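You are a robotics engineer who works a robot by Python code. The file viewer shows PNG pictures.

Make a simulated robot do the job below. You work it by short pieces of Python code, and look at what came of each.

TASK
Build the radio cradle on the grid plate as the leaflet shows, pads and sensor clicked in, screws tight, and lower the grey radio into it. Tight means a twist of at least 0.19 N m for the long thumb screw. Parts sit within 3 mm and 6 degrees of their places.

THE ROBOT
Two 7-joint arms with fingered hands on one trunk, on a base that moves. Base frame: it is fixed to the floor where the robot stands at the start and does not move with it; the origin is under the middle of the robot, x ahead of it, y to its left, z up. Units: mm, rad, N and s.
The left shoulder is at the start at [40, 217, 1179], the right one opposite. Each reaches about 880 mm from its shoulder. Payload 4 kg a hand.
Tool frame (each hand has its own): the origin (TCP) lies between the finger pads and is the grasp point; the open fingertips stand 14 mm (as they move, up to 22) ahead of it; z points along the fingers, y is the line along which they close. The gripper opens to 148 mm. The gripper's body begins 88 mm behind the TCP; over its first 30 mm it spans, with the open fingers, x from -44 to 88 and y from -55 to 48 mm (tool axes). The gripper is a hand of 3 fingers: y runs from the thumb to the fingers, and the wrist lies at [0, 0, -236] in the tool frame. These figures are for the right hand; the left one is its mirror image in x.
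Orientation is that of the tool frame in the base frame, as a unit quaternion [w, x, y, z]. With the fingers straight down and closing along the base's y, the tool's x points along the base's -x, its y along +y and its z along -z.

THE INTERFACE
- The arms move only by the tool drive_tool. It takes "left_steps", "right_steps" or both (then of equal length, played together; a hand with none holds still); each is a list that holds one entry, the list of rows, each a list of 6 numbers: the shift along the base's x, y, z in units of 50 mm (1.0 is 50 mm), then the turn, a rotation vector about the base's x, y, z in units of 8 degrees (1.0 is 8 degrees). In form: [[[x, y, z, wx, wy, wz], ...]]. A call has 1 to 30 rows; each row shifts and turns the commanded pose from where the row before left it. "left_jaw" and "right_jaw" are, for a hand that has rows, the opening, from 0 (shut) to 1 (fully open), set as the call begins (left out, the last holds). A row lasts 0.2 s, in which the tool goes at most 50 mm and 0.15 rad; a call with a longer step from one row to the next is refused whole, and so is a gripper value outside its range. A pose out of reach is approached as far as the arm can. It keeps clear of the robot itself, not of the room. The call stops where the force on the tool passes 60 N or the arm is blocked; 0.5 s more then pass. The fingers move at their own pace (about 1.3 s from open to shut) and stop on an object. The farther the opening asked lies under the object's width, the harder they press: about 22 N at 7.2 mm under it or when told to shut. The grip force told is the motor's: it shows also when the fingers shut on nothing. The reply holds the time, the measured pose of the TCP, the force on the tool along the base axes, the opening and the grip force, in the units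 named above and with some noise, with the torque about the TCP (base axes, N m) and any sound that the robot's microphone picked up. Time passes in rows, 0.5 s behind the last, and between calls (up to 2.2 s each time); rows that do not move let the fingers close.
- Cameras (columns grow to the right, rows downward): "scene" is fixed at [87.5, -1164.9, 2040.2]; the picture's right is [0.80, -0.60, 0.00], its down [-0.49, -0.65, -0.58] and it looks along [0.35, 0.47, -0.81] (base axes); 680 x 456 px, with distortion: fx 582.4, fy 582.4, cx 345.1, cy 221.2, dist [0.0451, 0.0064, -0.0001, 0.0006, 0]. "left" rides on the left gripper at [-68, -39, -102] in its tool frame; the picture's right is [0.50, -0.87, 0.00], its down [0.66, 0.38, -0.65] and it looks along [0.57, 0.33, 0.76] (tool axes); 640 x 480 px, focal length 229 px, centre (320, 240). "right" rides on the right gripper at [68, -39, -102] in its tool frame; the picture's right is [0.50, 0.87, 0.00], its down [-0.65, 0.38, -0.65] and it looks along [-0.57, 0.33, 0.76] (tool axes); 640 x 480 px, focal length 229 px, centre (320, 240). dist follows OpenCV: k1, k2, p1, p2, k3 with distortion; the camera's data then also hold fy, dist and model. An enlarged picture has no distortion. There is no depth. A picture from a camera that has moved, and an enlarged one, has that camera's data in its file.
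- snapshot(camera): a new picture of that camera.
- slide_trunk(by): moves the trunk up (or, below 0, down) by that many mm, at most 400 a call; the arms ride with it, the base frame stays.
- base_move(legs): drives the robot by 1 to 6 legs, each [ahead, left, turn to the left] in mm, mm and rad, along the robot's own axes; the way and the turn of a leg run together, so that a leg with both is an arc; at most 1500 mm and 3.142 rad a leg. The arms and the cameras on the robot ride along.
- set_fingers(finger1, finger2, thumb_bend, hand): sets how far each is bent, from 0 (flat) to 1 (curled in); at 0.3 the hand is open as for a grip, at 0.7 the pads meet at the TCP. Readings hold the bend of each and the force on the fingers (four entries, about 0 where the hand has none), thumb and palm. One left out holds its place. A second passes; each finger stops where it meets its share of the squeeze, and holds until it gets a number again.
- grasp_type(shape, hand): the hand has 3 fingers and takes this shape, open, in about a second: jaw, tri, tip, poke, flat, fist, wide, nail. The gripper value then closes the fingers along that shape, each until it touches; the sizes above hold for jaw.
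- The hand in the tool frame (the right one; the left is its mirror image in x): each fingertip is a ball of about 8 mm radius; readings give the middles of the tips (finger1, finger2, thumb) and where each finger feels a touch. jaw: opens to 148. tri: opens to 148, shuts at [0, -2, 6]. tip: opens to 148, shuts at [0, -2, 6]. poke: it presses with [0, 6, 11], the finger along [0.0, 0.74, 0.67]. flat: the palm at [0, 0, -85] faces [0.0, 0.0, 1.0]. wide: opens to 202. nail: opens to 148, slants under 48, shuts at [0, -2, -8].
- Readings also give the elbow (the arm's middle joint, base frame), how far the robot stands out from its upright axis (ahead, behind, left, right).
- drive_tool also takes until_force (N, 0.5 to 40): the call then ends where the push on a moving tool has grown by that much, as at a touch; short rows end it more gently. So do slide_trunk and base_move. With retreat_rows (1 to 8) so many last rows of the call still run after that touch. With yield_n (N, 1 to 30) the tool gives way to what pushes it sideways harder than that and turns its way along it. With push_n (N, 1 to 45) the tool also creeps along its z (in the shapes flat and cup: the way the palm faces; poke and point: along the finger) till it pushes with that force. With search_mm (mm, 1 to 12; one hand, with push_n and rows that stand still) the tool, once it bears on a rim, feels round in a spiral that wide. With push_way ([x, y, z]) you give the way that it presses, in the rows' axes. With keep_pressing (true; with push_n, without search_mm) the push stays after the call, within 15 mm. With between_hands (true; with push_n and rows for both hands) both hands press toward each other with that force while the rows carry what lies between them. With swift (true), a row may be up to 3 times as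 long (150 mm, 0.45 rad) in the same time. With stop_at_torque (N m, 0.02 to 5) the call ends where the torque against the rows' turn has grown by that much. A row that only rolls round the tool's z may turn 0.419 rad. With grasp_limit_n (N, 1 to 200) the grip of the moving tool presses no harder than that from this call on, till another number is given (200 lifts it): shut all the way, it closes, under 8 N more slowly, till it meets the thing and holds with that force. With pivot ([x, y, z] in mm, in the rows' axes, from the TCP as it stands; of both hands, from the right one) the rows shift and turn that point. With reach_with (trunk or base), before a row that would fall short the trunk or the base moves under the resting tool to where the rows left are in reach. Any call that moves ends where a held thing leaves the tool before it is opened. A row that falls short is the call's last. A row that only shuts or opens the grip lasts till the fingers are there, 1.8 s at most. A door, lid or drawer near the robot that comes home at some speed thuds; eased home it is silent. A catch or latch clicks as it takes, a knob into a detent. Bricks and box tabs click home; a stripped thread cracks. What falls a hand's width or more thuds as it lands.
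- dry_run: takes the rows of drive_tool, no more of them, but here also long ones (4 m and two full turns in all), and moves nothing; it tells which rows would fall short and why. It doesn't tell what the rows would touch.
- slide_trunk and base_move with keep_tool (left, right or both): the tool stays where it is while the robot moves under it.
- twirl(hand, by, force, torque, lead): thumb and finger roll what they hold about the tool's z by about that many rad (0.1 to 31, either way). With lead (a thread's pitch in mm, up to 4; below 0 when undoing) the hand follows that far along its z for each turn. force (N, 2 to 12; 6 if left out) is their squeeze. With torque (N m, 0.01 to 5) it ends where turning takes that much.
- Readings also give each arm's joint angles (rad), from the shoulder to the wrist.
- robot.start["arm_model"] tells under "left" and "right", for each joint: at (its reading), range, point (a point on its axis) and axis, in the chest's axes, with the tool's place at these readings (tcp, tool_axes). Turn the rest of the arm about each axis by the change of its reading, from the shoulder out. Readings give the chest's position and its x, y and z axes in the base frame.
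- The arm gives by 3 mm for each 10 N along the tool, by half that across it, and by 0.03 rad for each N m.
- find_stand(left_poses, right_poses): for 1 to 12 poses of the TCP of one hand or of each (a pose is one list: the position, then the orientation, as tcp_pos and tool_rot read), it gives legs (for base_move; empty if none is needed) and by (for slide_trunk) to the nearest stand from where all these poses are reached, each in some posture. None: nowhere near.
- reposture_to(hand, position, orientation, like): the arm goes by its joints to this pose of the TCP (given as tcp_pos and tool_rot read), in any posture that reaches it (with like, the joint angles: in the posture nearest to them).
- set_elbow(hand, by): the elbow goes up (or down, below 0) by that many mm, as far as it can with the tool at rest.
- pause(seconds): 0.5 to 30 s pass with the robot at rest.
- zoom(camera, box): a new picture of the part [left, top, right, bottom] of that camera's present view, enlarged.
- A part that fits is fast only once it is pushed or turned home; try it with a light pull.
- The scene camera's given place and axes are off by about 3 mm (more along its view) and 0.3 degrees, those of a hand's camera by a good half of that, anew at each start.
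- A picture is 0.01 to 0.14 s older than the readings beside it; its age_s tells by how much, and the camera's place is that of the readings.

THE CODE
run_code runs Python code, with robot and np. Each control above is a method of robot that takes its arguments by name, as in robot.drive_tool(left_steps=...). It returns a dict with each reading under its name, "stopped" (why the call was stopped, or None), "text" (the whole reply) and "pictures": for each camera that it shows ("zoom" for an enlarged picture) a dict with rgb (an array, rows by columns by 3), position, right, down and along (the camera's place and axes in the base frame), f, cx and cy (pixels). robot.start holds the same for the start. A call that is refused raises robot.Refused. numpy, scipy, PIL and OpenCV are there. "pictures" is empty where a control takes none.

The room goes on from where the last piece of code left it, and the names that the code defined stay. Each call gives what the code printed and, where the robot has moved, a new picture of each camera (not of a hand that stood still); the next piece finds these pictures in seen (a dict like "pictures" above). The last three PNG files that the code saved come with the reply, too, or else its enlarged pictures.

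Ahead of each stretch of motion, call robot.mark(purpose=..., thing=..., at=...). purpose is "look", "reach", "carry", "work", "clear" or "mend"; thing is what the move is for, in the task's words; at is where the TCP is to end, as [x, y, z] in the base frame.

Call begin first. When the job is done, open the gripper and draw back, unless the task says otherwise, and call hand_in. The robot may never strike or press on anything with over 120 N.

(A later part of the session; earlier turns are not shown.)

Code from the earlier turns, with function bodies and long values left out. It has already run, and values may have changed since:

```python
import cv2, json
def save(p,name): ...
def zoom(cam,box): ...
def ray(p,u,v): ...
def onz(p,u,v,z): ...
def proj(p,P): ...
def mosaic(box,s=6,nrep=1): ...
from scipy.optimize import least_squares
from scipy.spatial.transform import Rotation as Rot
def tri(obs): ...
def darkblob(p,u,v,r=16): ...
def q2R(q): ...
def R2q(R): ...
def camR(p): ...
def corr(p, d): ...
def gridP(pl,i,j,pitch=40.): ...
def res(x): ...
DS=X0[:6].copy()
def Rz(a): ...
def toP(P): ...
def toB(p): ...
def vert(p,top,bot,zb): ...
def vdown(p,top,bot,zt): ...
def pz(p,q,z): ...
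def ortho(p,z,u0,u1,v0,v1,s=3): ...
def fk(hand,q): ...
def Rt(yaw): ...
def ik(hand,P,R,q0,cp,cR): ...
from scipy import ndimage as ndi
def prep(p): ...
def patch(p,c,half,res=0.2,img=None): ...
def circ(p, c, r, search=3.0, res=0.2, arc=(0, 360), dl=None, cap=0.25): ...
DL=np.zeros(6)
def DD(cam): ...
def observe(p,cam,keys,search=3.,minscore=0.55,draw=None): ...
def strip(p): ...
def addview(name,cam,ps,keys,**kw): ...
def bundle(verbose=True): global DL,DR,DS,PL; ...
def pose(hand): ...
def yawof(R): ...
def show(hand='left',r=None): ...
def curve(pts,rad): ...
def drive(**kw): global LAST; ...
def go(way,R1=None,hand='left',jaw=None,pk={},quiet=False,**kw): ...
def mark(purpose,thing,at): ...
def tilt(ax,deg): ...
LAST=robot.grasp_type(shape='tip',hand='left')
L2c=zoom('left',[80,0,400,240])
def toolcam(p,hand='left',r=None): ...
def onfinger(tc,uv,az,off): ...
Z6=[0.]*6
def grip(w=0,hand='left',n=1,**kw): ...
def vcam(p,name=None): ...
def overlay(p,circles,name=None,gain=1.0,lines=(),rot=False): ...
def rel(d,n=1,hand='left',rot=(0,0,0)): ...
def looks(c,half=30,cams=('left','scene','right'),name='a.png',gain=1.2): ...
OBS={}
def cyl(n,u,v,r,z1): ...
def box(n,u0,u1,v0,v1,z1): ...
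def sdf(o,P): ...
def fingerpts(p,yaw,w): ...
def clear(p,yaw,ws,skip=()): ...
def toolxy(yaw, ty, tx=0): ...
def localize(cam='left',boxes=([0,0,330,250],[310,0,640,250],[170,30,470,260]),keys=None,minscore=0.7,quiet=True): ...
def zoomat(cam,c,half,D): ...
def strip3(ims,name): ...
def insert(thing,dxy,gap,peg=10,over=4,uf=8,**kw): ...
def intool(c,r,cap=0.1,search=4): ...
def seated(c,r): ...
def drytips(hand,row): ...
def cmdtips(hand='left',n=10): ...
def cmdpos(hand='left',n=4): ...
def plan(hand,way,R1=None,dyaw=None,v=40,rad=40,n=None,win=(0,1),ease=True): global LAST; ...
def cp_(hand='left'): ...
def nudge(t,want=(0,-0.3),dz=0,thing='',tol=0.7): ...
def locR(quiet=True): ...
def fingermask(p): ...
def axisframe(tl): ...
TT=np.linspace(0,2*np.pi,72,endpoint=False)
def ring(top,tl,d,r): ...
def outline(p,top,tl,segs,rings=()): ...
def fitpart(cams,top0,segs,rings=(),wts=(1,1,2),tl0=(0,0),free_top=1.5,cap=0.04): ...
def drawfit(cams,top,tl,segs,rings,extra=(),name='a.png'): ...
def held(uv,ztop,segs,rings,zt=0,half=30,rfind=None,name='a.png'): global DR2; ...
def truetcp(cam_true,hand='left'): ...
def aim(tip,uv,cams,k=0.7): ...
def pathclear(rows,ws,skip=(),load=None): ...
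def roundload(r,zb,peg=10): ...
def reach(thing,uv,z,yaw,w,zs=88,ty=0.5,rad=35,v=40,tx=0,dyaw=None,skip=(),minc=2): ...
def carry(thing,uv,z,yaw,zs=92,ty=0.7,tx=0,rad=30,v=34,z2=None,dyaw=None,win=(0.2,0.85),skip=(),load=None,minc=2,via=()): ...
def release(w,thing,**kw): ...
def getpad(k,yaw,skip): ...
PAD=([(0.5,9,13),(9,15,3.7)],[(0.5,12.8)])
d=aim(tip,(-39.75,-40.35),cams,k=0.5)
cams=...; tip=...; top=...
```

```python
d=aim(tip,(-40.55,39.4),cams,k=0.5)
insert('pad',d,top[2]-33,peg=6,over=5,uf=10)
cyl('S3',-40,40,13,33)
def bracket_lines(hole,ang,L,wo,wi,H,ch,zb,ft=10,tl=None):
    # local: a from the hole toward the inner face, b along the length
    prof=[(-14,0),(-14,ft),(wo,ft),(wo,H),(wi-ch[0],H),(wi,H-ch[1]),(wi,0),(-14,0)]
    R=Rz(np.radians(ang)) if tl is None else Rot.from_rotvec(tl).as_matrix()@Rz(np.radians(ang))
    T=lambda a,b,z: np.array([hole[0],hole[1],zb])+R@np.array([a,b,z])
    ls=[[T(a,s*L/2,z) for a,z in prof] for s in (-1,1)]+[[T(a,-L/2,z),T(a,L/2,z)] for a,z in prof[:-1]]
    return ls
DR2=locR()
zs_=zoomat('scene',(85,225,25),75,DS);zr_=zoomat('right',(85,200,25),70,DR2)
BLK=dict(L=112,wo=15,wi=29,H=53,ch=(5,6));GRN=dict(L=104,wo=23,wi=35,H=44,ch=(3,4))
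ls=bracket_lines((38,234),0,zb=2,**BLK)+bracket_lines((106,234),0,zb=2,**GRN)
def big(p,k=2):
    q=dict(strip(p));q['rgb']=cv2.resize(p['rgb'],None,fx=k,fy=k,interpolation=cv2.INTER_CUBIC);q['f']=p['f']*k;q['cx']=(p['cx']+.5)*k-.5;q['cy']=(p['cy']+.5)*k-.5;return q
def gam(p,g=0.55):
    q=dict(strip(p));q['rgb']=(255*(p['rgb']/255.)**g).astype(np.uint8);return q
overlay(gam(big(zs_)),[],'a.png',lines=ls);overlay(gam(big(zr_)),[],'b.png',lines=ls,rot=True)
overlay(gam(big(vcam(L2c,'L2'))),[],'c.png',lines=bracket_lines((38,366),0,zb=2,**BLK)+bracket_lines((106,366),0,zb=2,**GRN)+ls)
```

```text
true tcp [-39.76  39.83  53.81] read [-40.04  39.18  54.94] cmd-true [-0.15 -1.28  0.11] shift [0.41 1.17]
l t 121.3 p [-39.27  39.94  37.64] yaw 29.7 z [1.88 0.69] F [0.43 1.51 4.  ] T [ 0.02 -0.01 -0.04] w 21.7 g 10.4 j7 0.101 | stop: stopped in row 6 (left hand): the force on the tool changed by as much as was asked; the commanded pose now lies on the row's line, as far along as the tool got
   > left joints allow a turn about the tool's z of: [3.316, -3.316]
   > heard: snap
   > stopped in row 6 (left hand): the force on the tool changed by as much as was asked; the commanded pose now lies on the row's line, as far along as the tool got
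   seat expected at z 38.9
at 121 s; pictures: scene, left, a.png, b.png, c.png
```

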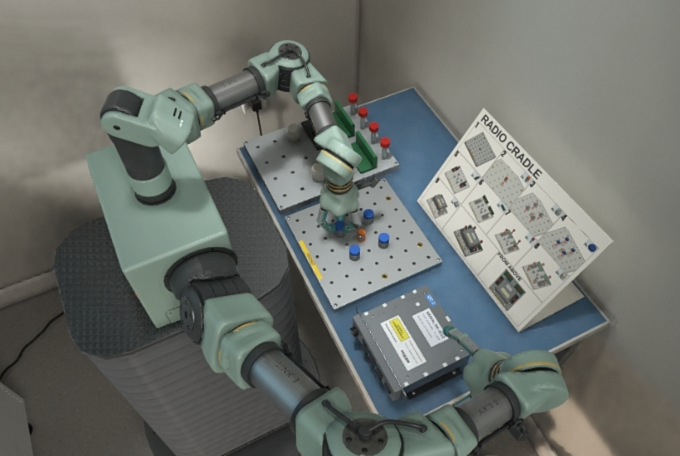

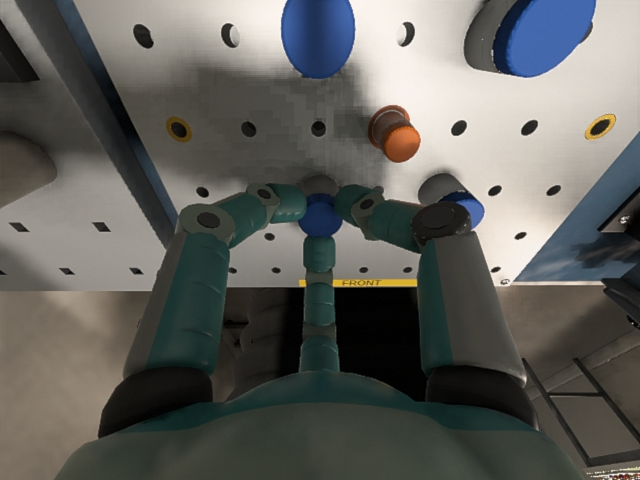

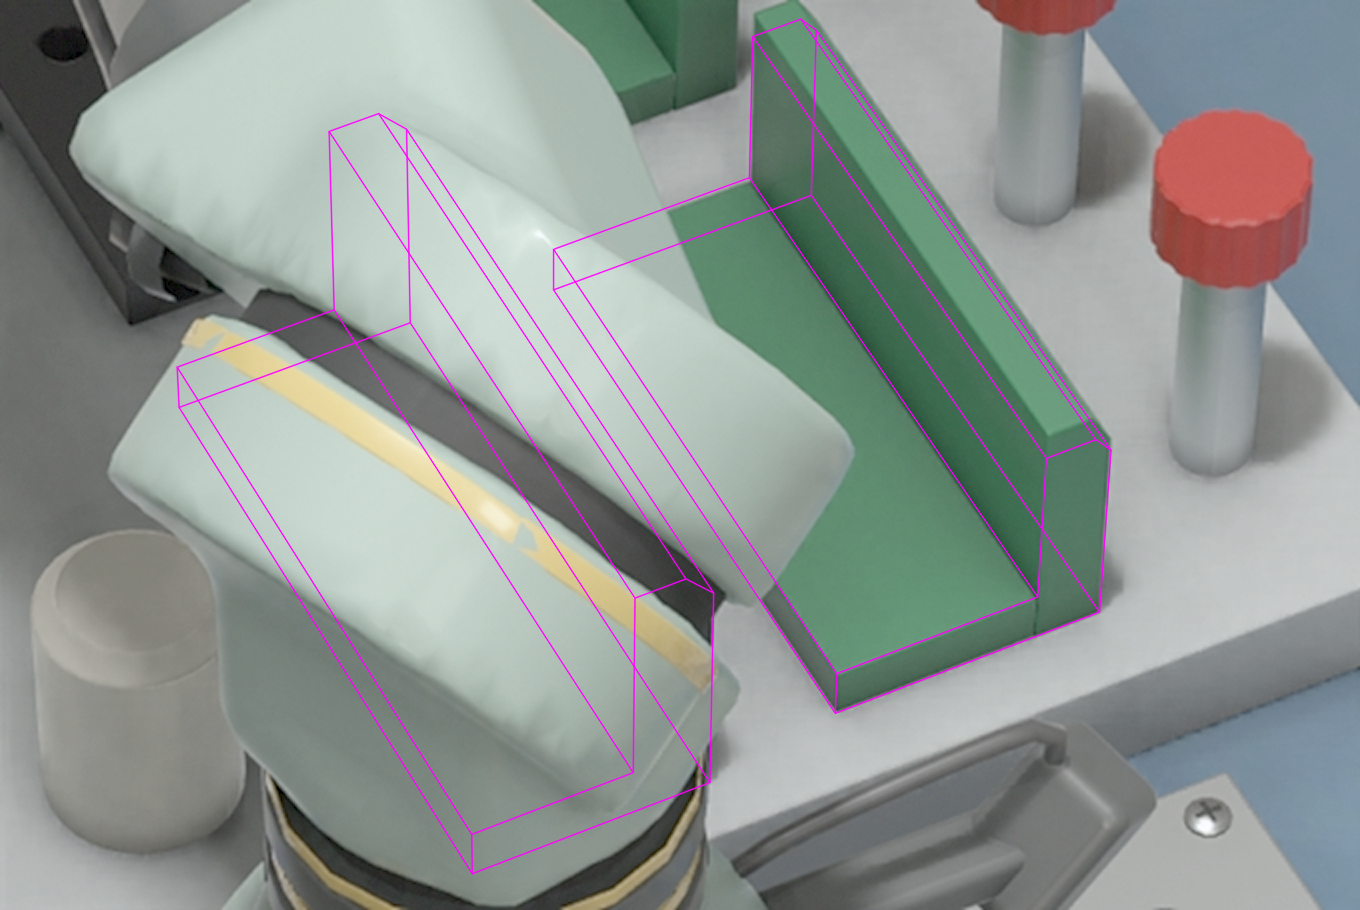

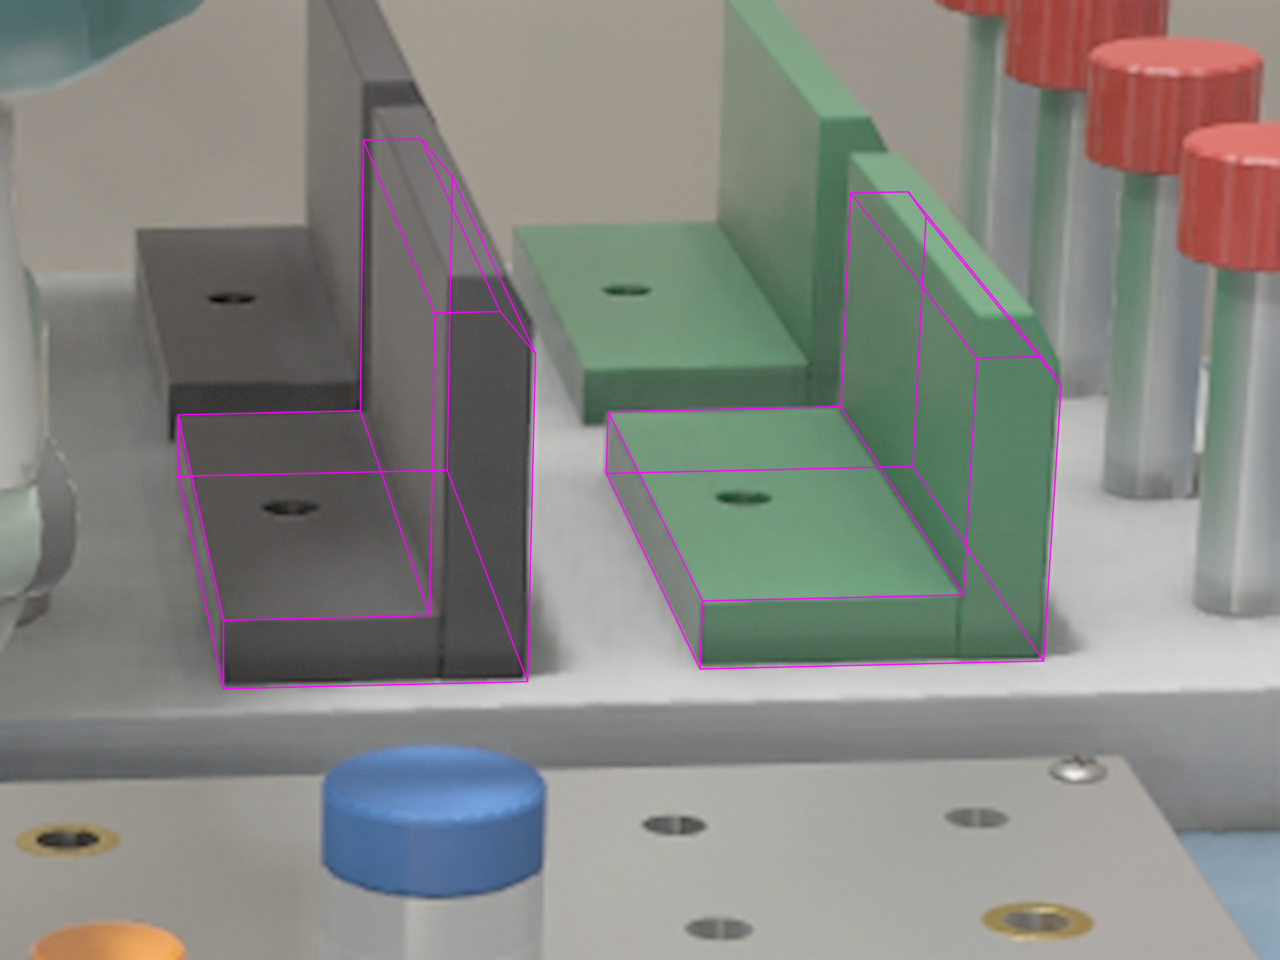

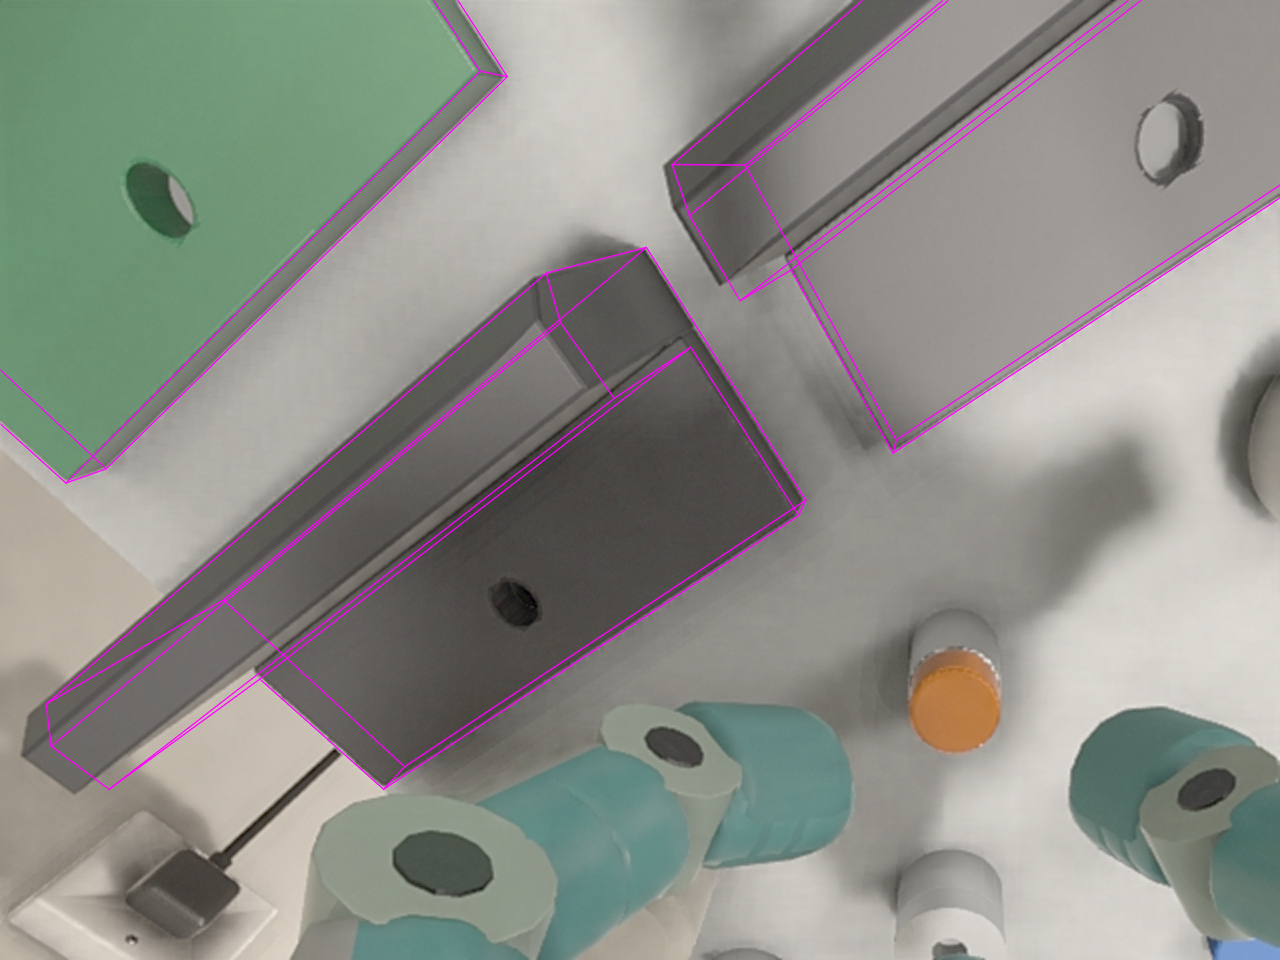

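```python
BLK=dict(L=111,wo=17,wi=29,H=58,ch=(4,8));GRN=dict(L=104,wo=23,wi=35,H=50,ch=(4,8))
for k,v in enumerate([234,366]):
    box('b%dw'%k,55,67,v-56,v+56,60);box('g%dw'%k,129,141,v-52,v+52,52)
release(34,'pad')
reach('black bracket',(61,234),40,90,36,ty=-4.5,zs=92,skip=['S3'],minc=1)
print(LAST['left_fingertips'])
def bview(c,half,hole,ang,zb,dims,name='a.png',D=None,tl=None,cams=None,extra=()):
    global DR2
    if cams is None:
        DR2=locR();cams=[zoomat('left',c,half,DL if D is None else D),zoomat('scene',c,half,DS),zoomat('right',c,half,DR2)]
    ls=bracket_lines(hole,ang,zb=zb,tl=tl,**dims)
    strip3([overlay(gam(p,0.65),extra,lines=ls,rot=(k==2)) for k,p in enumerate(cams)],name);return cams
cams=bview((55,234,30),70,(38,234),0,2,BLK)
b=seated((-40,40,32.5),12.8)
```

```text
clear (3.0, 'b0w', 11) 13
l t 125.5 p [ 57.12 234.94  40.64] yaw 89.9 z [-4.62  3.83] F [-0.71 -0.54  1.  ] T [ 0.02  0.   -0.03] w 36.1 g 0.1 j7 0.475 | stop: None
   > left joints allow a turn about the tool's z of: [3.665, -2.967]
[[-21.8, 13.1, 6.3], [22.5, 13.0, 5.7], [0.2, -26.8, 6.1]]
seat check [-40.15  39.96  32.5 ] 2.11
at 126 s; pictures: scene, left, a.png
```

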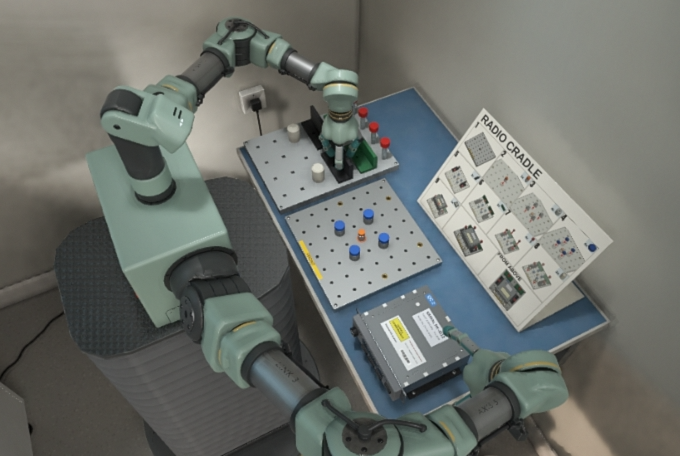

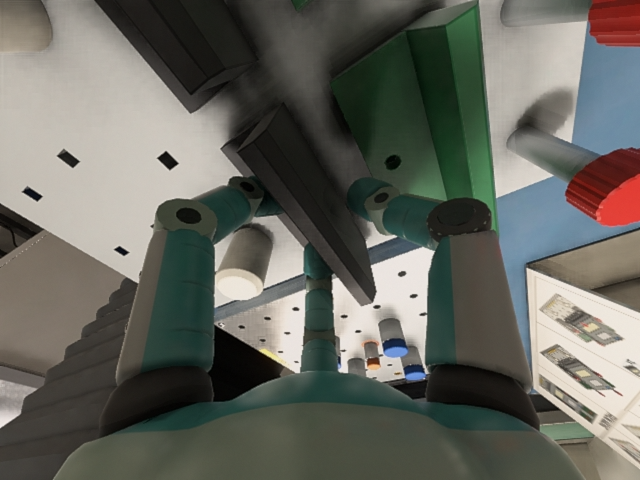

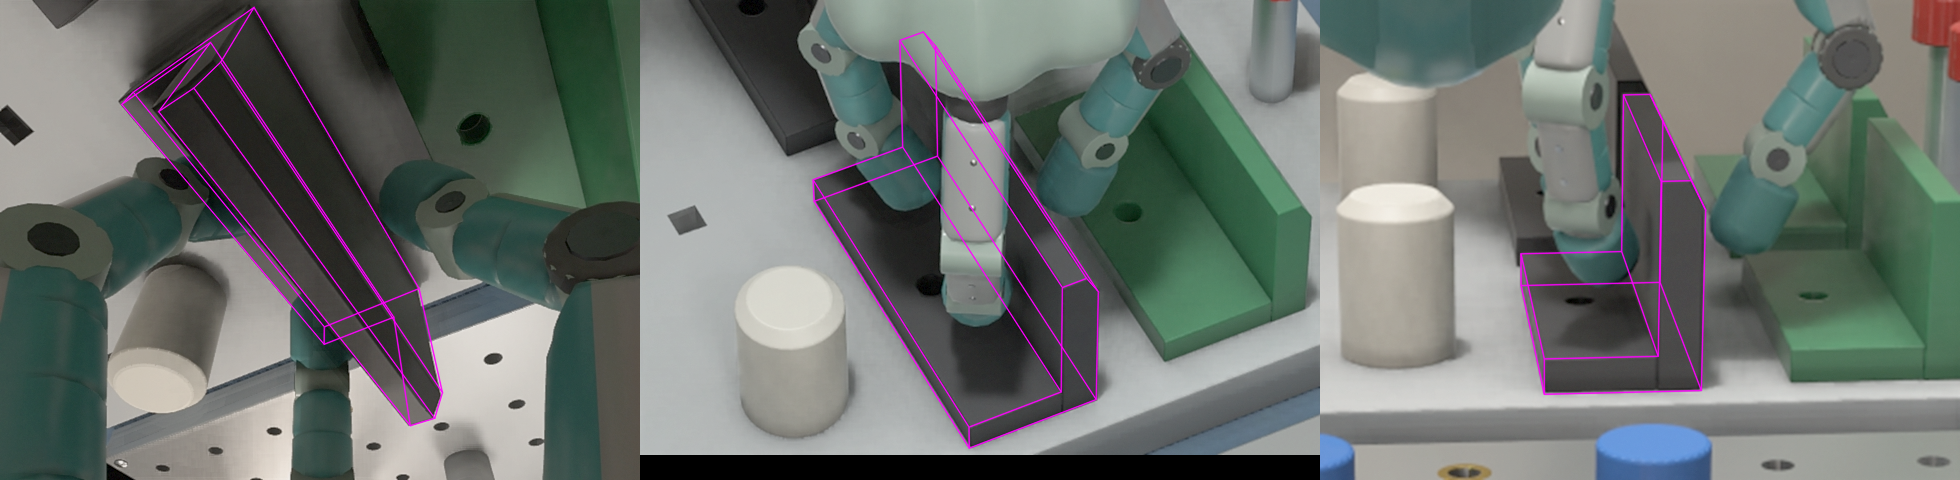

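```python
mark('reach','black bracket',(56.5,234,40))
grip(0,grasp_limit_n=15)
cams=bview((55,234,30),70,(38,234),0,2,BLK)
```

```text
l t 127.0 p [ 56.92 234.9   40.34] yaw 89.9 z [-4.62  3.83] F [ 0.77  0.76 -0.1 ] T [ 0.   -0.02 -0.03] w 15.1 g 14.7 j7 0.475 | stop: None
   > left joints allow a turn about the tool's z of: [3.665, -2.967]
   tips [[-9.5, 7.1, 5.7], [10.2, 7.3, 4.7], [-0.5, -16.1, 6.6]] [3.9, 3.2, 0.0, 0.0, 7.2, 0.0]
at 127 s; pictures: scene, left, a.png
```

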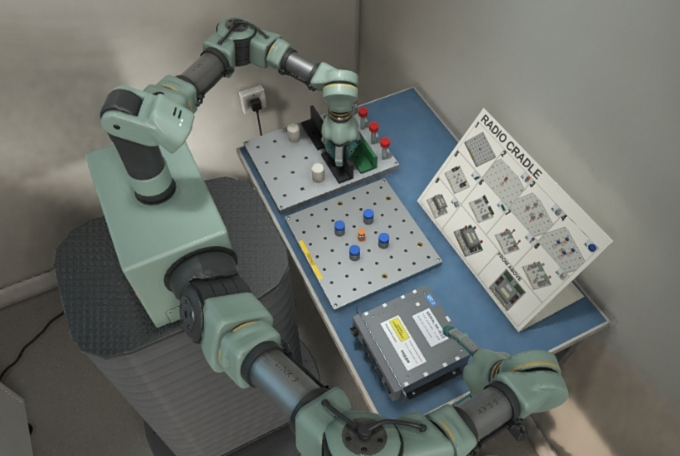

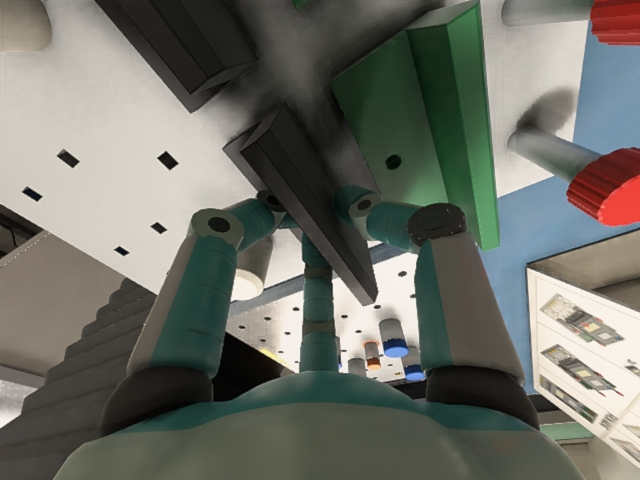

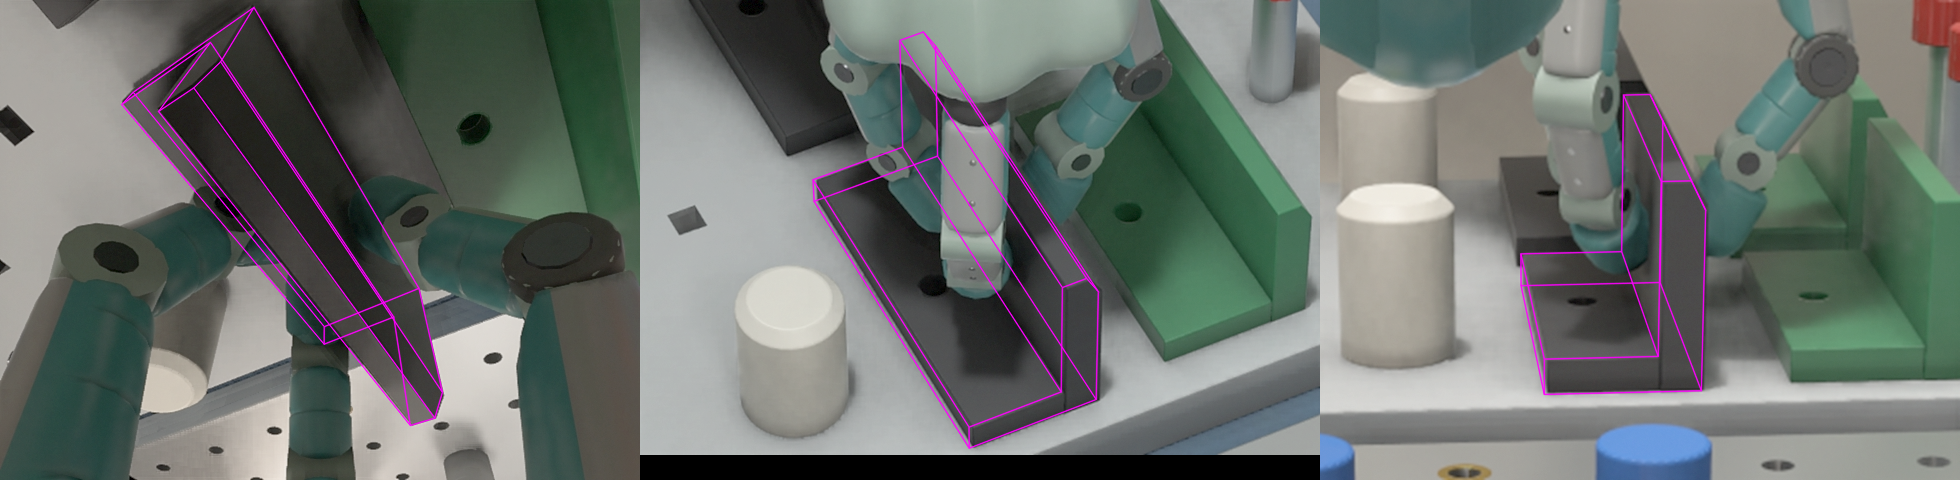

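```python
def brload(dims,zb,tb=0):
    # bracket points for a grip with the thumb on the inner face; tool y=-4.5 is the wall's middle
    wm=(dims['wo']+dims['wi'])/2;L=dims['L']
    loc=[(a,b,0) for a in (-14,8,dims['wi']) for b in np.linspace(-L/2,L/2,9)]+[(0,-40,-10),(0,40,-10)]
    loc=np.array(loc,float)+[4.5-wm,-tb,-zb]
    return lambda p,yaw: p+loc@Rz(np.radians(yaw-90)).T
del OBS['b0f'],OBS['b0w'];box('radio',-145,55,-390,-205,65)
grip(0,grasp_limit_n=22)
carry('black bracket',(0,-97),57,180,zs=112,z2=100,ty=-4.5,load=brload(BLK,38),rad=35,win=(0.3,0.85),v=32)
print(LAST['left_fingertips'],LAST['left_finger forces'])
D=localize(quiet=False)
cams=bview((0,-110,35),75,(0,-120),90,19,BLK,D=D,extra=[((u,-120,0),4.1) for u in(-40,0,40)])
```

```text
l t 127.8 p [ 55.92 234.3   39.34] yaw 89.9 z [-4.62  3.83] F [-0.9   0.44  1.1 ] T [ 0.01 -0.04  0.01] w 15.2 g 22.1 j7 0.475 | stop: None
   > left joints allow a turn about the tool's z of: [3.665, -2.967]
   tips [[-4.8, 6.7, 2.9], [6.1, 7.4, 2.8], [0.1, -15.5, 5.1]] [17.1, 16.1, 0.1, 0.1, 22.8, 0.0]
clear (20.3, 'load-b1f', 0) 20
l t 132.3 p [   0.3  -101.96   57.04] yaw -179.9 z [ 8.15 -1.23] F [ 0.58 -0.91 -1.4 ] T [-0.01  0.02 -0.01] w 15.3 g 22.0 j7 2.41 | stop: None
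   > left joints allow a turn about the tool's z of: [5.76, -0.698]
[[-4.4, 5.5, 2.4], [6.1, 5.2, 2.9], [-0.8, -16.0, 5.1]] [17.5, 16.4, 0.0, 0.0, 27.4, 0.0]
loc 22 [ 0.5   0.59 -0.5  -1.66 -0.01 -0.51] 0.17603626485494583
at 132 s; pictures: scene, left, a.png
```

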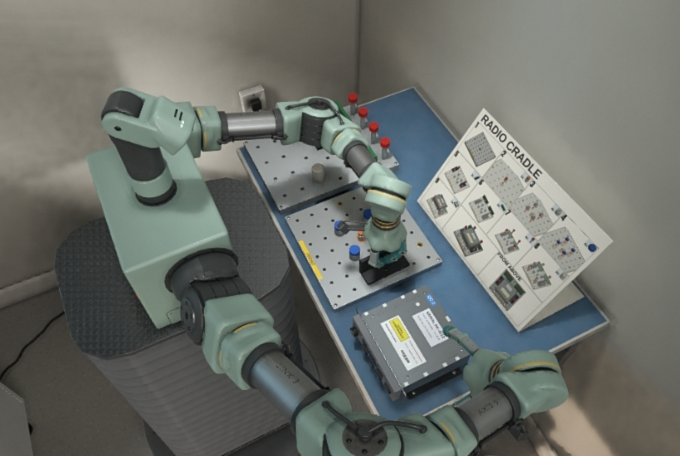

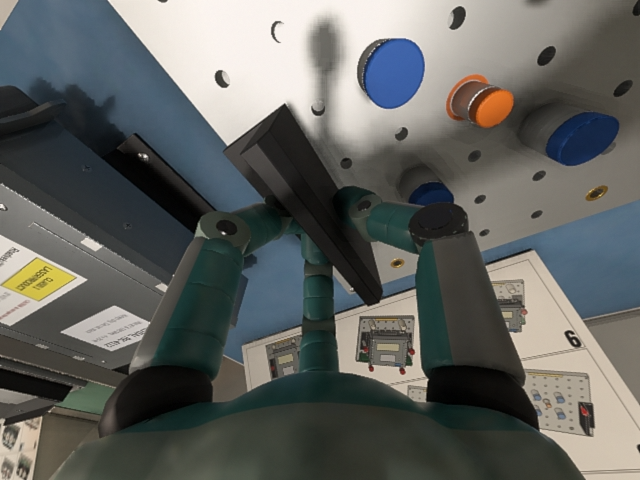

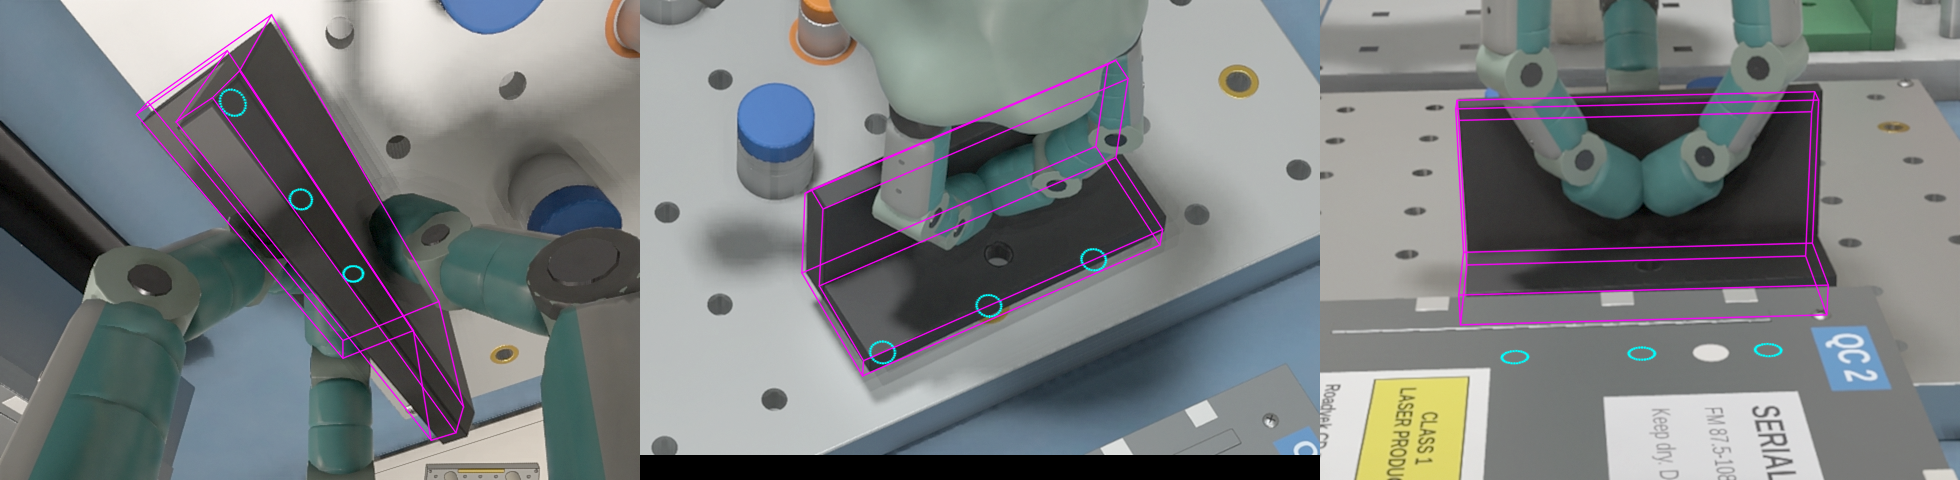

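```python
def fingermask(p):
    c=ndi.gaussian_filter(p['rgb'].astype(np.float32),(1,1,0))+4
    m=(c[...,1]/c[...,0]>1.13)&(c[...,2]<c[...,1]*1.25)&(c[...,2]>c[...,1]*0.76)
    return ndi.binary_dilation(ndi.binary_opening(m,iterations=2),iterations=4)
def brmodel(L,wo,wi,H,ch,ft=10):
    prof=[(-14,0),(-14,ft),(wo,ft),(wo,H),(wi-ch[0],H),(wi,H-ch[1]),(wi,0),(-14,0)];P=[];T=[]
    def seg(a,b,step=2.5):
        a=np.array(a,float);b=np.array(b,float);l=np.linalg.norm(b-a);n=max(2,int(l/step))
        for t in (np.arange(n)+.5)/n: P.append(a+(b-a)*t);T.append((b-a)/l)
    for k in range(7):
        for s in(-1,1): seg((prof[k][0],s*L/2,prof[k][1]),(prof[k+1][0],s*L/2,prof[k+1][1]),1.5)
        seg((prof[k][0],-L/2,prof[k][1]),(prof[k][0],L/2,prof[k][1]))
    for t in TT[::2]: P.append([4.3*np.cos(t),4.3*np.sin(t),ft]);T.append([-np.sin(t),np.cos(t),0])
    def inside(Q,e=0.15):
        a,b,z=Q[...,0],Q[...,1],Q[...,2]
        return (abs(b)<L/2-e)&(z>e)&(a<wi-e)&(((a>-14+e)&(z<ft-e)&(np.hypot(a,b)>4.5))|((a>wo+e)&(z<H-e)&((a-wi+ch[0])/ch[0]+(z-H+ch[1])/ch[1]<1-e/4)))
    return np.array(P),np.array(T),inside
def fitrigid(cams,model,t0,R0,pivot=(0,0,0),sig=(4,4,4,.08,.08,.08),cap=0.03,wts=(1,1,1),hide=None):
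    Pm,Tm,inside=model;pivot=np.array(pivot,float);t=np.array(t0,float);R=R0.copy()
    data=[]
    for p in cams:
        lg=prep(p);data.append((ndi.gaussian_filter(lg,(.8,.8,0),order=(0,1,0)),ndi.gaussian_filter(lg,(.8,.8,0),order=(1,0,0)),fingermask(p)))
    def X(x):
        Rr=Rot.from_rotvec(x[3:]).as_matrix()@R0;return np.array(t0)+x[:3]+R0@pivot-Rr@pivot,Rr
    x=np.zeros(6)
    for rng in [12,12,8,6,4,3,3]:
        t,R=X(x);M=[]
        for p,(gx,gy,m),w in zip(cams,data,wts):
            cl=R.T@(toP(p['position'])-t);d=cl-Pm;d/=np.linalg.norm(d,axis=1)[:,None]
            vis=~inside(Pm[:,None]+d[:,None]*np.r_[.5,1,1.5,2:120:1.5][None,:,None]).any(1)
            W=Pm@R.T+t
            if hide is not None: vis&=~hide(p,W)
            q=proj(p,toB(W));tq=proj(p,toB((Pm+Tm*.1)@R.T+t))-q;n=np.c_[tq[:,1],-tq[:,0]];n/=np.linalg.norm(n,axis=1)[:,None]
            vis&=(q[:,0]>14)&(q[:,1]>14)&(q[:,0]<m.shape[1]-14)&(q[:,1]<m.shape[0]-14)
            i=np.where(vis)[0];i=i[~m[q[i,1].astype(int),q[i,0].astype(int)]]
            if len(i)==0: continue
            o=np.arange(-rng,rng+.1,.25);S=(q[i,None]+n[i,None]*o[None,:,None]).astype(np.float32)
            e=np.linalg.norm(cv2.remap(gx,S[...,0],S[...,1],cv2.INTER_LINEAR)*n[i,0,None,None]+cv2.remap(gy,S[...,0],S[...,1],cv2.INTER_LINEAR)*n[i,1,None,None],axis=-1)
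            e[m[S[...,1].astype(int),S[...,0].astype(int)]]=0
            pk=(e>=np.roll(e,1,1))&(e>=np.roll(e,-1,1));pk[:,[0,-1]]=False
            sc=pk*e/(e+cap)*np.exp(-.5*(o/(rng*.8))**2);j=sc.argmax(1);ee=(e*pk)[np.arange(len(i)),j];ok=ee>0.02
            M.append((p,i[ok],S[np.arange(len(i)),j][ok],n[i][ok],w*(ee/(ee+cap))[ok]))
        def f(x):
            t,R=X(x);r=np.concatenate([((proj(p,toB(Pm[i]@R.T+t))-q)*n).sum(1)*w for p,i,q,n,w in M]);c=max(rng/3,1)
            return np.r_[np.sign(r)*c*np.sqrt(np.log1p((r/c)**2)),x/sig]
        s=least_squares(f,x,x_scale=sig);x=s.x
    t,R=X(x);print('fit n',[len(m[1]) for m in M],'med',round(np.median(abs(s.fun)),2),'sd',np.sqrt(np.diag(np.linalg.inv(s.jac.T@s.jac)))*[1,1,1,57,57,57])
    return t,R
def hide_radio(p,W):
    o=toP(p['position']);d=W-o;s=(64-o[2])/d[:,2];Q=o+d*s[:,None]
    return (s<1)&(Q[:,0]>-135)&(Q[:,0]<57)&(Q[:,1]<-205)&(Q[:,1]>-392)
def brfit(hole,ang,zb,dims,half=72,t0=None,name='a.png',piv=(22,0,30)):
    global DR2
    D=localize(quiet=False);DR2=locR(False);R0=Rz(np.radians(ang));c=np.array([*hole,zb])+R0@[10,0,22]
    cams=[zoomat('left',c,half,D),zoomat('scene',c,half*.8,DS),zoomat('right',c,half*.85,DR2)]
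    t,R=fitrigid(cams,brmodel(**dims),t0 if t0 is not None else [*hole,zb],R0,pivot=piv,hide=hide_radio)
    rv=Rot.from_matrix(R@R0.T).as_rotvec();print('hole bottom',t,'rot deg',np.degrees(rv),'pegs',t+R@[0,-40,-10],t+R@[0,40,-10])
    bview(None,None,t[:2],ang,t[2],dims,name,tl=rv,cams=cams,extra=[((*(np.array(hole)+R0[:2,1]*b),0),4.1) for b in(-40,0,40)])
    return t,rv,cams
tb,rv,cams=brfit((0,-120),90,19.5,BLK,t0=[1.2,-120,20.5])
z=zoomat('scene',(45,234,2),50,DS);overlay(z,[((38,234+b,2),4.1) for b in(-40,0,40)],'b.png',gain=1.4)
z=zoomat('right',(45,234,2),60,DR2);overlay(z,[((38,234+b,2),4.1) for b in(-40,0,40)],'c.png',gain=1.4,rot=True)
```

```text
loc 22 [ 0.5   0.59 -0.5  -1.67 -0.01 -0.5 ] 0.1852918573113703
locR 23 [-0.21 -1.02  0.65  0.83 -0.87 -0.48] 0.35
fit n [281, 314, 281] med 0.46 sd [0.02 0.02 0.03 0.06 0.04 0.03]
hole bottom [   2.08 -119.15   20.57] rot deg [-0.33 -0.91  1.76] pegs [  42.22 -117.97   11.2 ] [ -37.74 -120.43    9.94]
at 132 s; pictures: a.png, b.png, c.png
```

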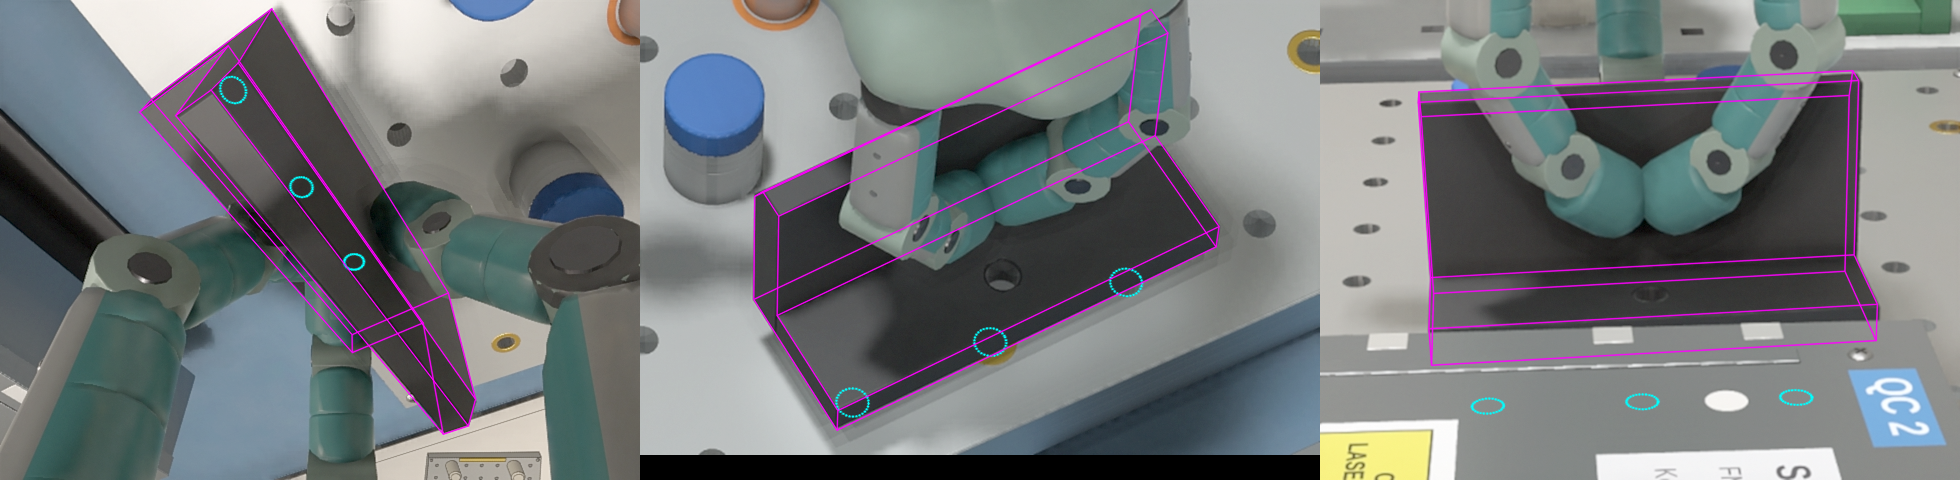

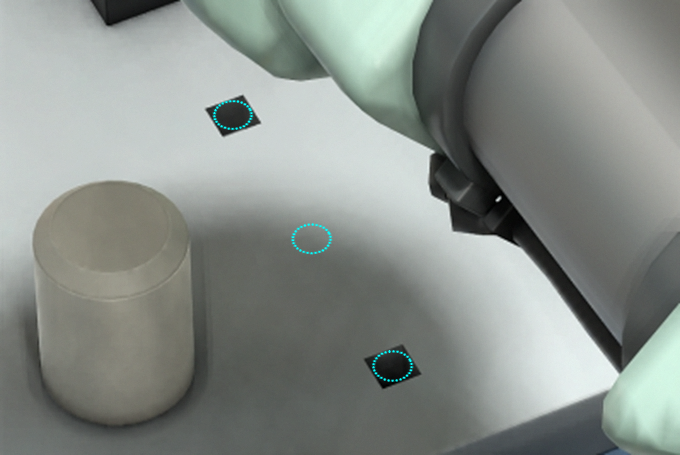

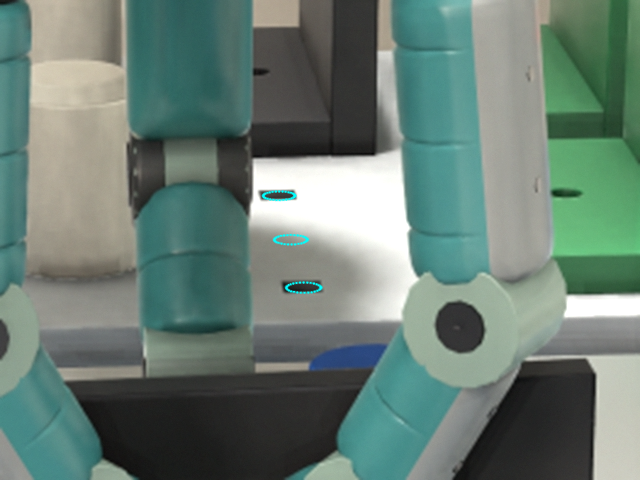

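```python
def brinsert(thing,tb,rv,hole,cams,k=0.5,over=4,uf=8,peg=10):
    T=truetcp(cams[0]);e=cp_()-T;Rc=Rot.from_rotvec(-rv).as_matrix()
    t2=T+Rc@(tb-T);d=np.array(hole)-t2[:2]-k*e[:2];gap=t2[2];print('cmd-true',e,'shift',d,'gap',gap)
    p=toP(pose('left')[0]);mark('work',thing,p+[*d,-gap]);a=max(gap-peg-3.5,1);b=gap+over-a;w=-np.degrees(rv)
    rows=rel((d[0]*.7,d[1]*.7,-a*.4),rot=w*.7)+rel((d[0]*.3,d[1]*.3,-a*.6),rot=w*.3)+rel((0,0,-b),int(np.ceil(b/3.5)))
    drive(left_steps=[rows],until_force=uf);show();print('   seat expected at z',round(p[2]-gap,1))
    return toP(pose('left')[0])[2]-(p[2]-gap)
e=brinsert('black bracket',tb,rv,(0,-120),cams)
tb,rv,cams=brfit((0,-120),90,max(e,0),BLK)
```

```text
cmd-true [-0.94  0.19 -0.64] shift [-0.49 -1.14] gap 20.458799571133518
l t 134.7 p [   0.09 -103.53   35.24] yaw 178.2 z [-10.75   9.19] F [-2.19  0.29  0.3 ] T [-0.03  0.03  0.03] w 16.8 g 21.4 j7 2.374 | stop: stopped in row 7 (left hand): the force on the tool changed by as much as was asked; the commanded pose now lies on the row's line, as far along as the tool got
   > left joints allow a turn about the tool's z of: [5.585, -0.873]
   > stopped in row 7 (left hand): the force on the tool changed by as much as was asked; the commanded pose now lies on the row's line, as far along as the tool got
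   seat expected at z 36.6
loc 15 [ 0.95  0.97  0.66 -2.12 -0.06  0.41] 0.18154664861130096
locR 25 [-0.21 -0.76  0.8   1.27 -0.84 -0.68] 0.57
fit n [318, 310, 120] med 0.43 sd [0.02 0.02 0.04 0.06 0.04 0.03]
hole bottom [   0.03 -119.85    0.35] rot deg [ 0.15 -0.18 -0.23] pegs [  40.06 -119.98   -9.52] [ -39.94 -119.66   -9.77]
at 135 s; pictures: scene, left, a.png
```

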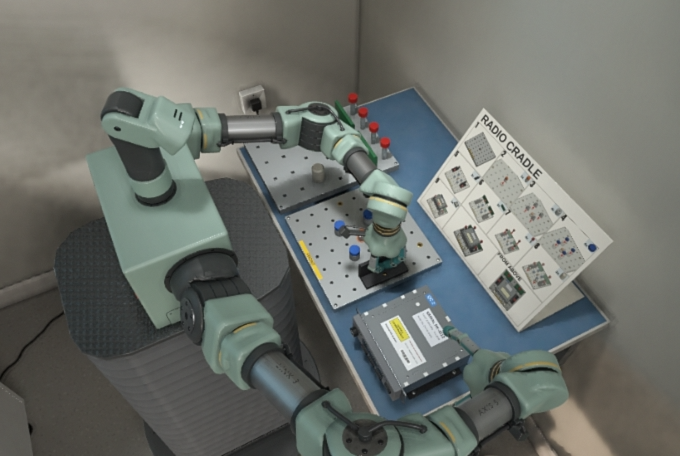

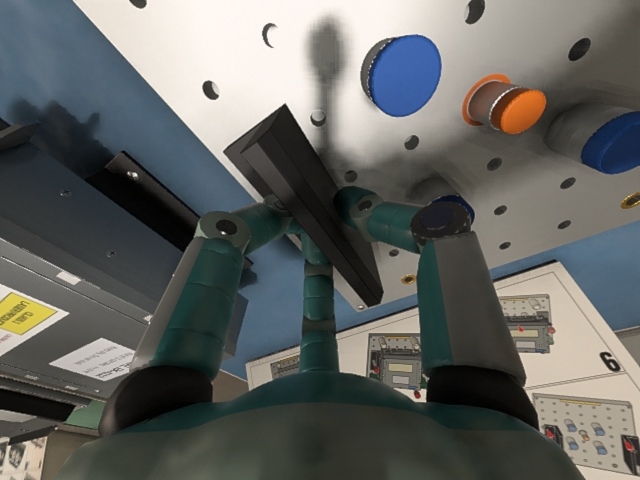

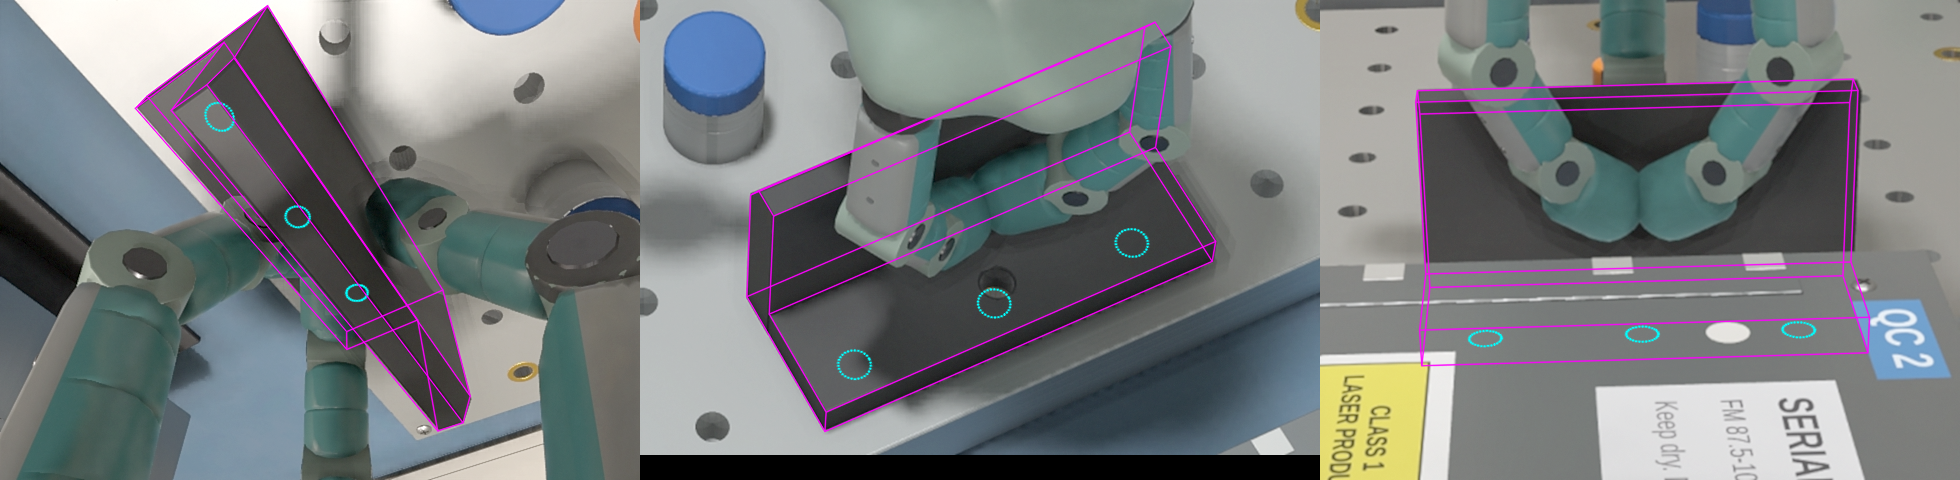

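```python
release(42,'black bracket')
box('BRf',-56,56,-134,-91,10);box('BRw',-56,56,-103,-91,58)
reach('black bracket',(61,366),40,90,44,ty=-4.5,zs=100,minc=1)
cams=bview((55,366,30),70,(38,366),0,2,BLK,name='b.png')
grip(0,grasp_limit_n=15)
del OBS['b1f'],OBS['b1w']
carry('black bracket',(0,97),56,0,zs=106,z2=95,ty=-4.5,load=brload(BLK,38),rad=35,win=(0.3,0.88),v=32,via=[(48,240,106)])
print(LAST['left_fingertips'],LAST['left_finger forces'])
tb,rv,cams=brfit((0,120),-90,18,BLK)
```

```text
clear (4.8, 'BRw', 1) 18
l t 140.2 p [ 55.43 366.65  38.34] yaw 90.1 z [-5.9   2.28] F [-0.06  0.29  0.3 ] T [-0.02 -0.01 -0.01] w 43.7 g 0.1 j7 0.176 | stop: None
   > left joints allow a turn about the tool's z of: [3.316, -3.316]
l t 142.6 p [ 56.09 366.88  40.44] yaw 90.1 z [-4.63  3.82] F [ 0.92 -0.03  0.1 ] T [ 0.   -0.06  0.02] w 15.4 g 15.0 j7 0.178 | stop: None
   > left joints allow a turn about the tool's z of: [3.316, -3.316]
   tips [[-6.3, 6.7, 2.5], [6.9, 6.6, 2.2], [-0.5, -14.7, 5.8]] [9.9, 9.2, 0.1, 0.0, 14.9, 0.0]
clear (11.9, 'load-post0', 10) 19
l t 147.3 p [  0.84 100.83  58.54] yaw 0.0 z [-3.79 -2.37] F [-0.67 -0.23 -0.7 ] T [ 0.03 -0.    0.02] w 15.4 g 14.7 j7 -0.585 | stop: None
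   > left joints allow a turn about the tool's z of: [2.443, -4.189]
[[-6.3, 6.7, 2.5], [6.9, 6.6, 2.2], [-0.5, -14.7, 5.8]] [10.9, 10.1, 0.0, 0.1, 14.4, 0.0]
loc 20 [-0.1   0.87  0.47 -2.83  0.13  0.07] 0.09731687363809144
locR 22 [-0.07 -1.24  0.83  0.41 -1.05 -0.71] 0.28
fit n [299, 291, 201] med 0.49 sd [0.02 0.03 0.03 0.05 0.04 0.03]
hole bottom [ -0.48 121.63  22.19] rot deg [ 3.17 -0.1   0.18] pegs [-40.46 122.06  12.13] [ 39.53 122.31  12.28]
at 147 s; pictures: scene, left, b.png, a.png
```

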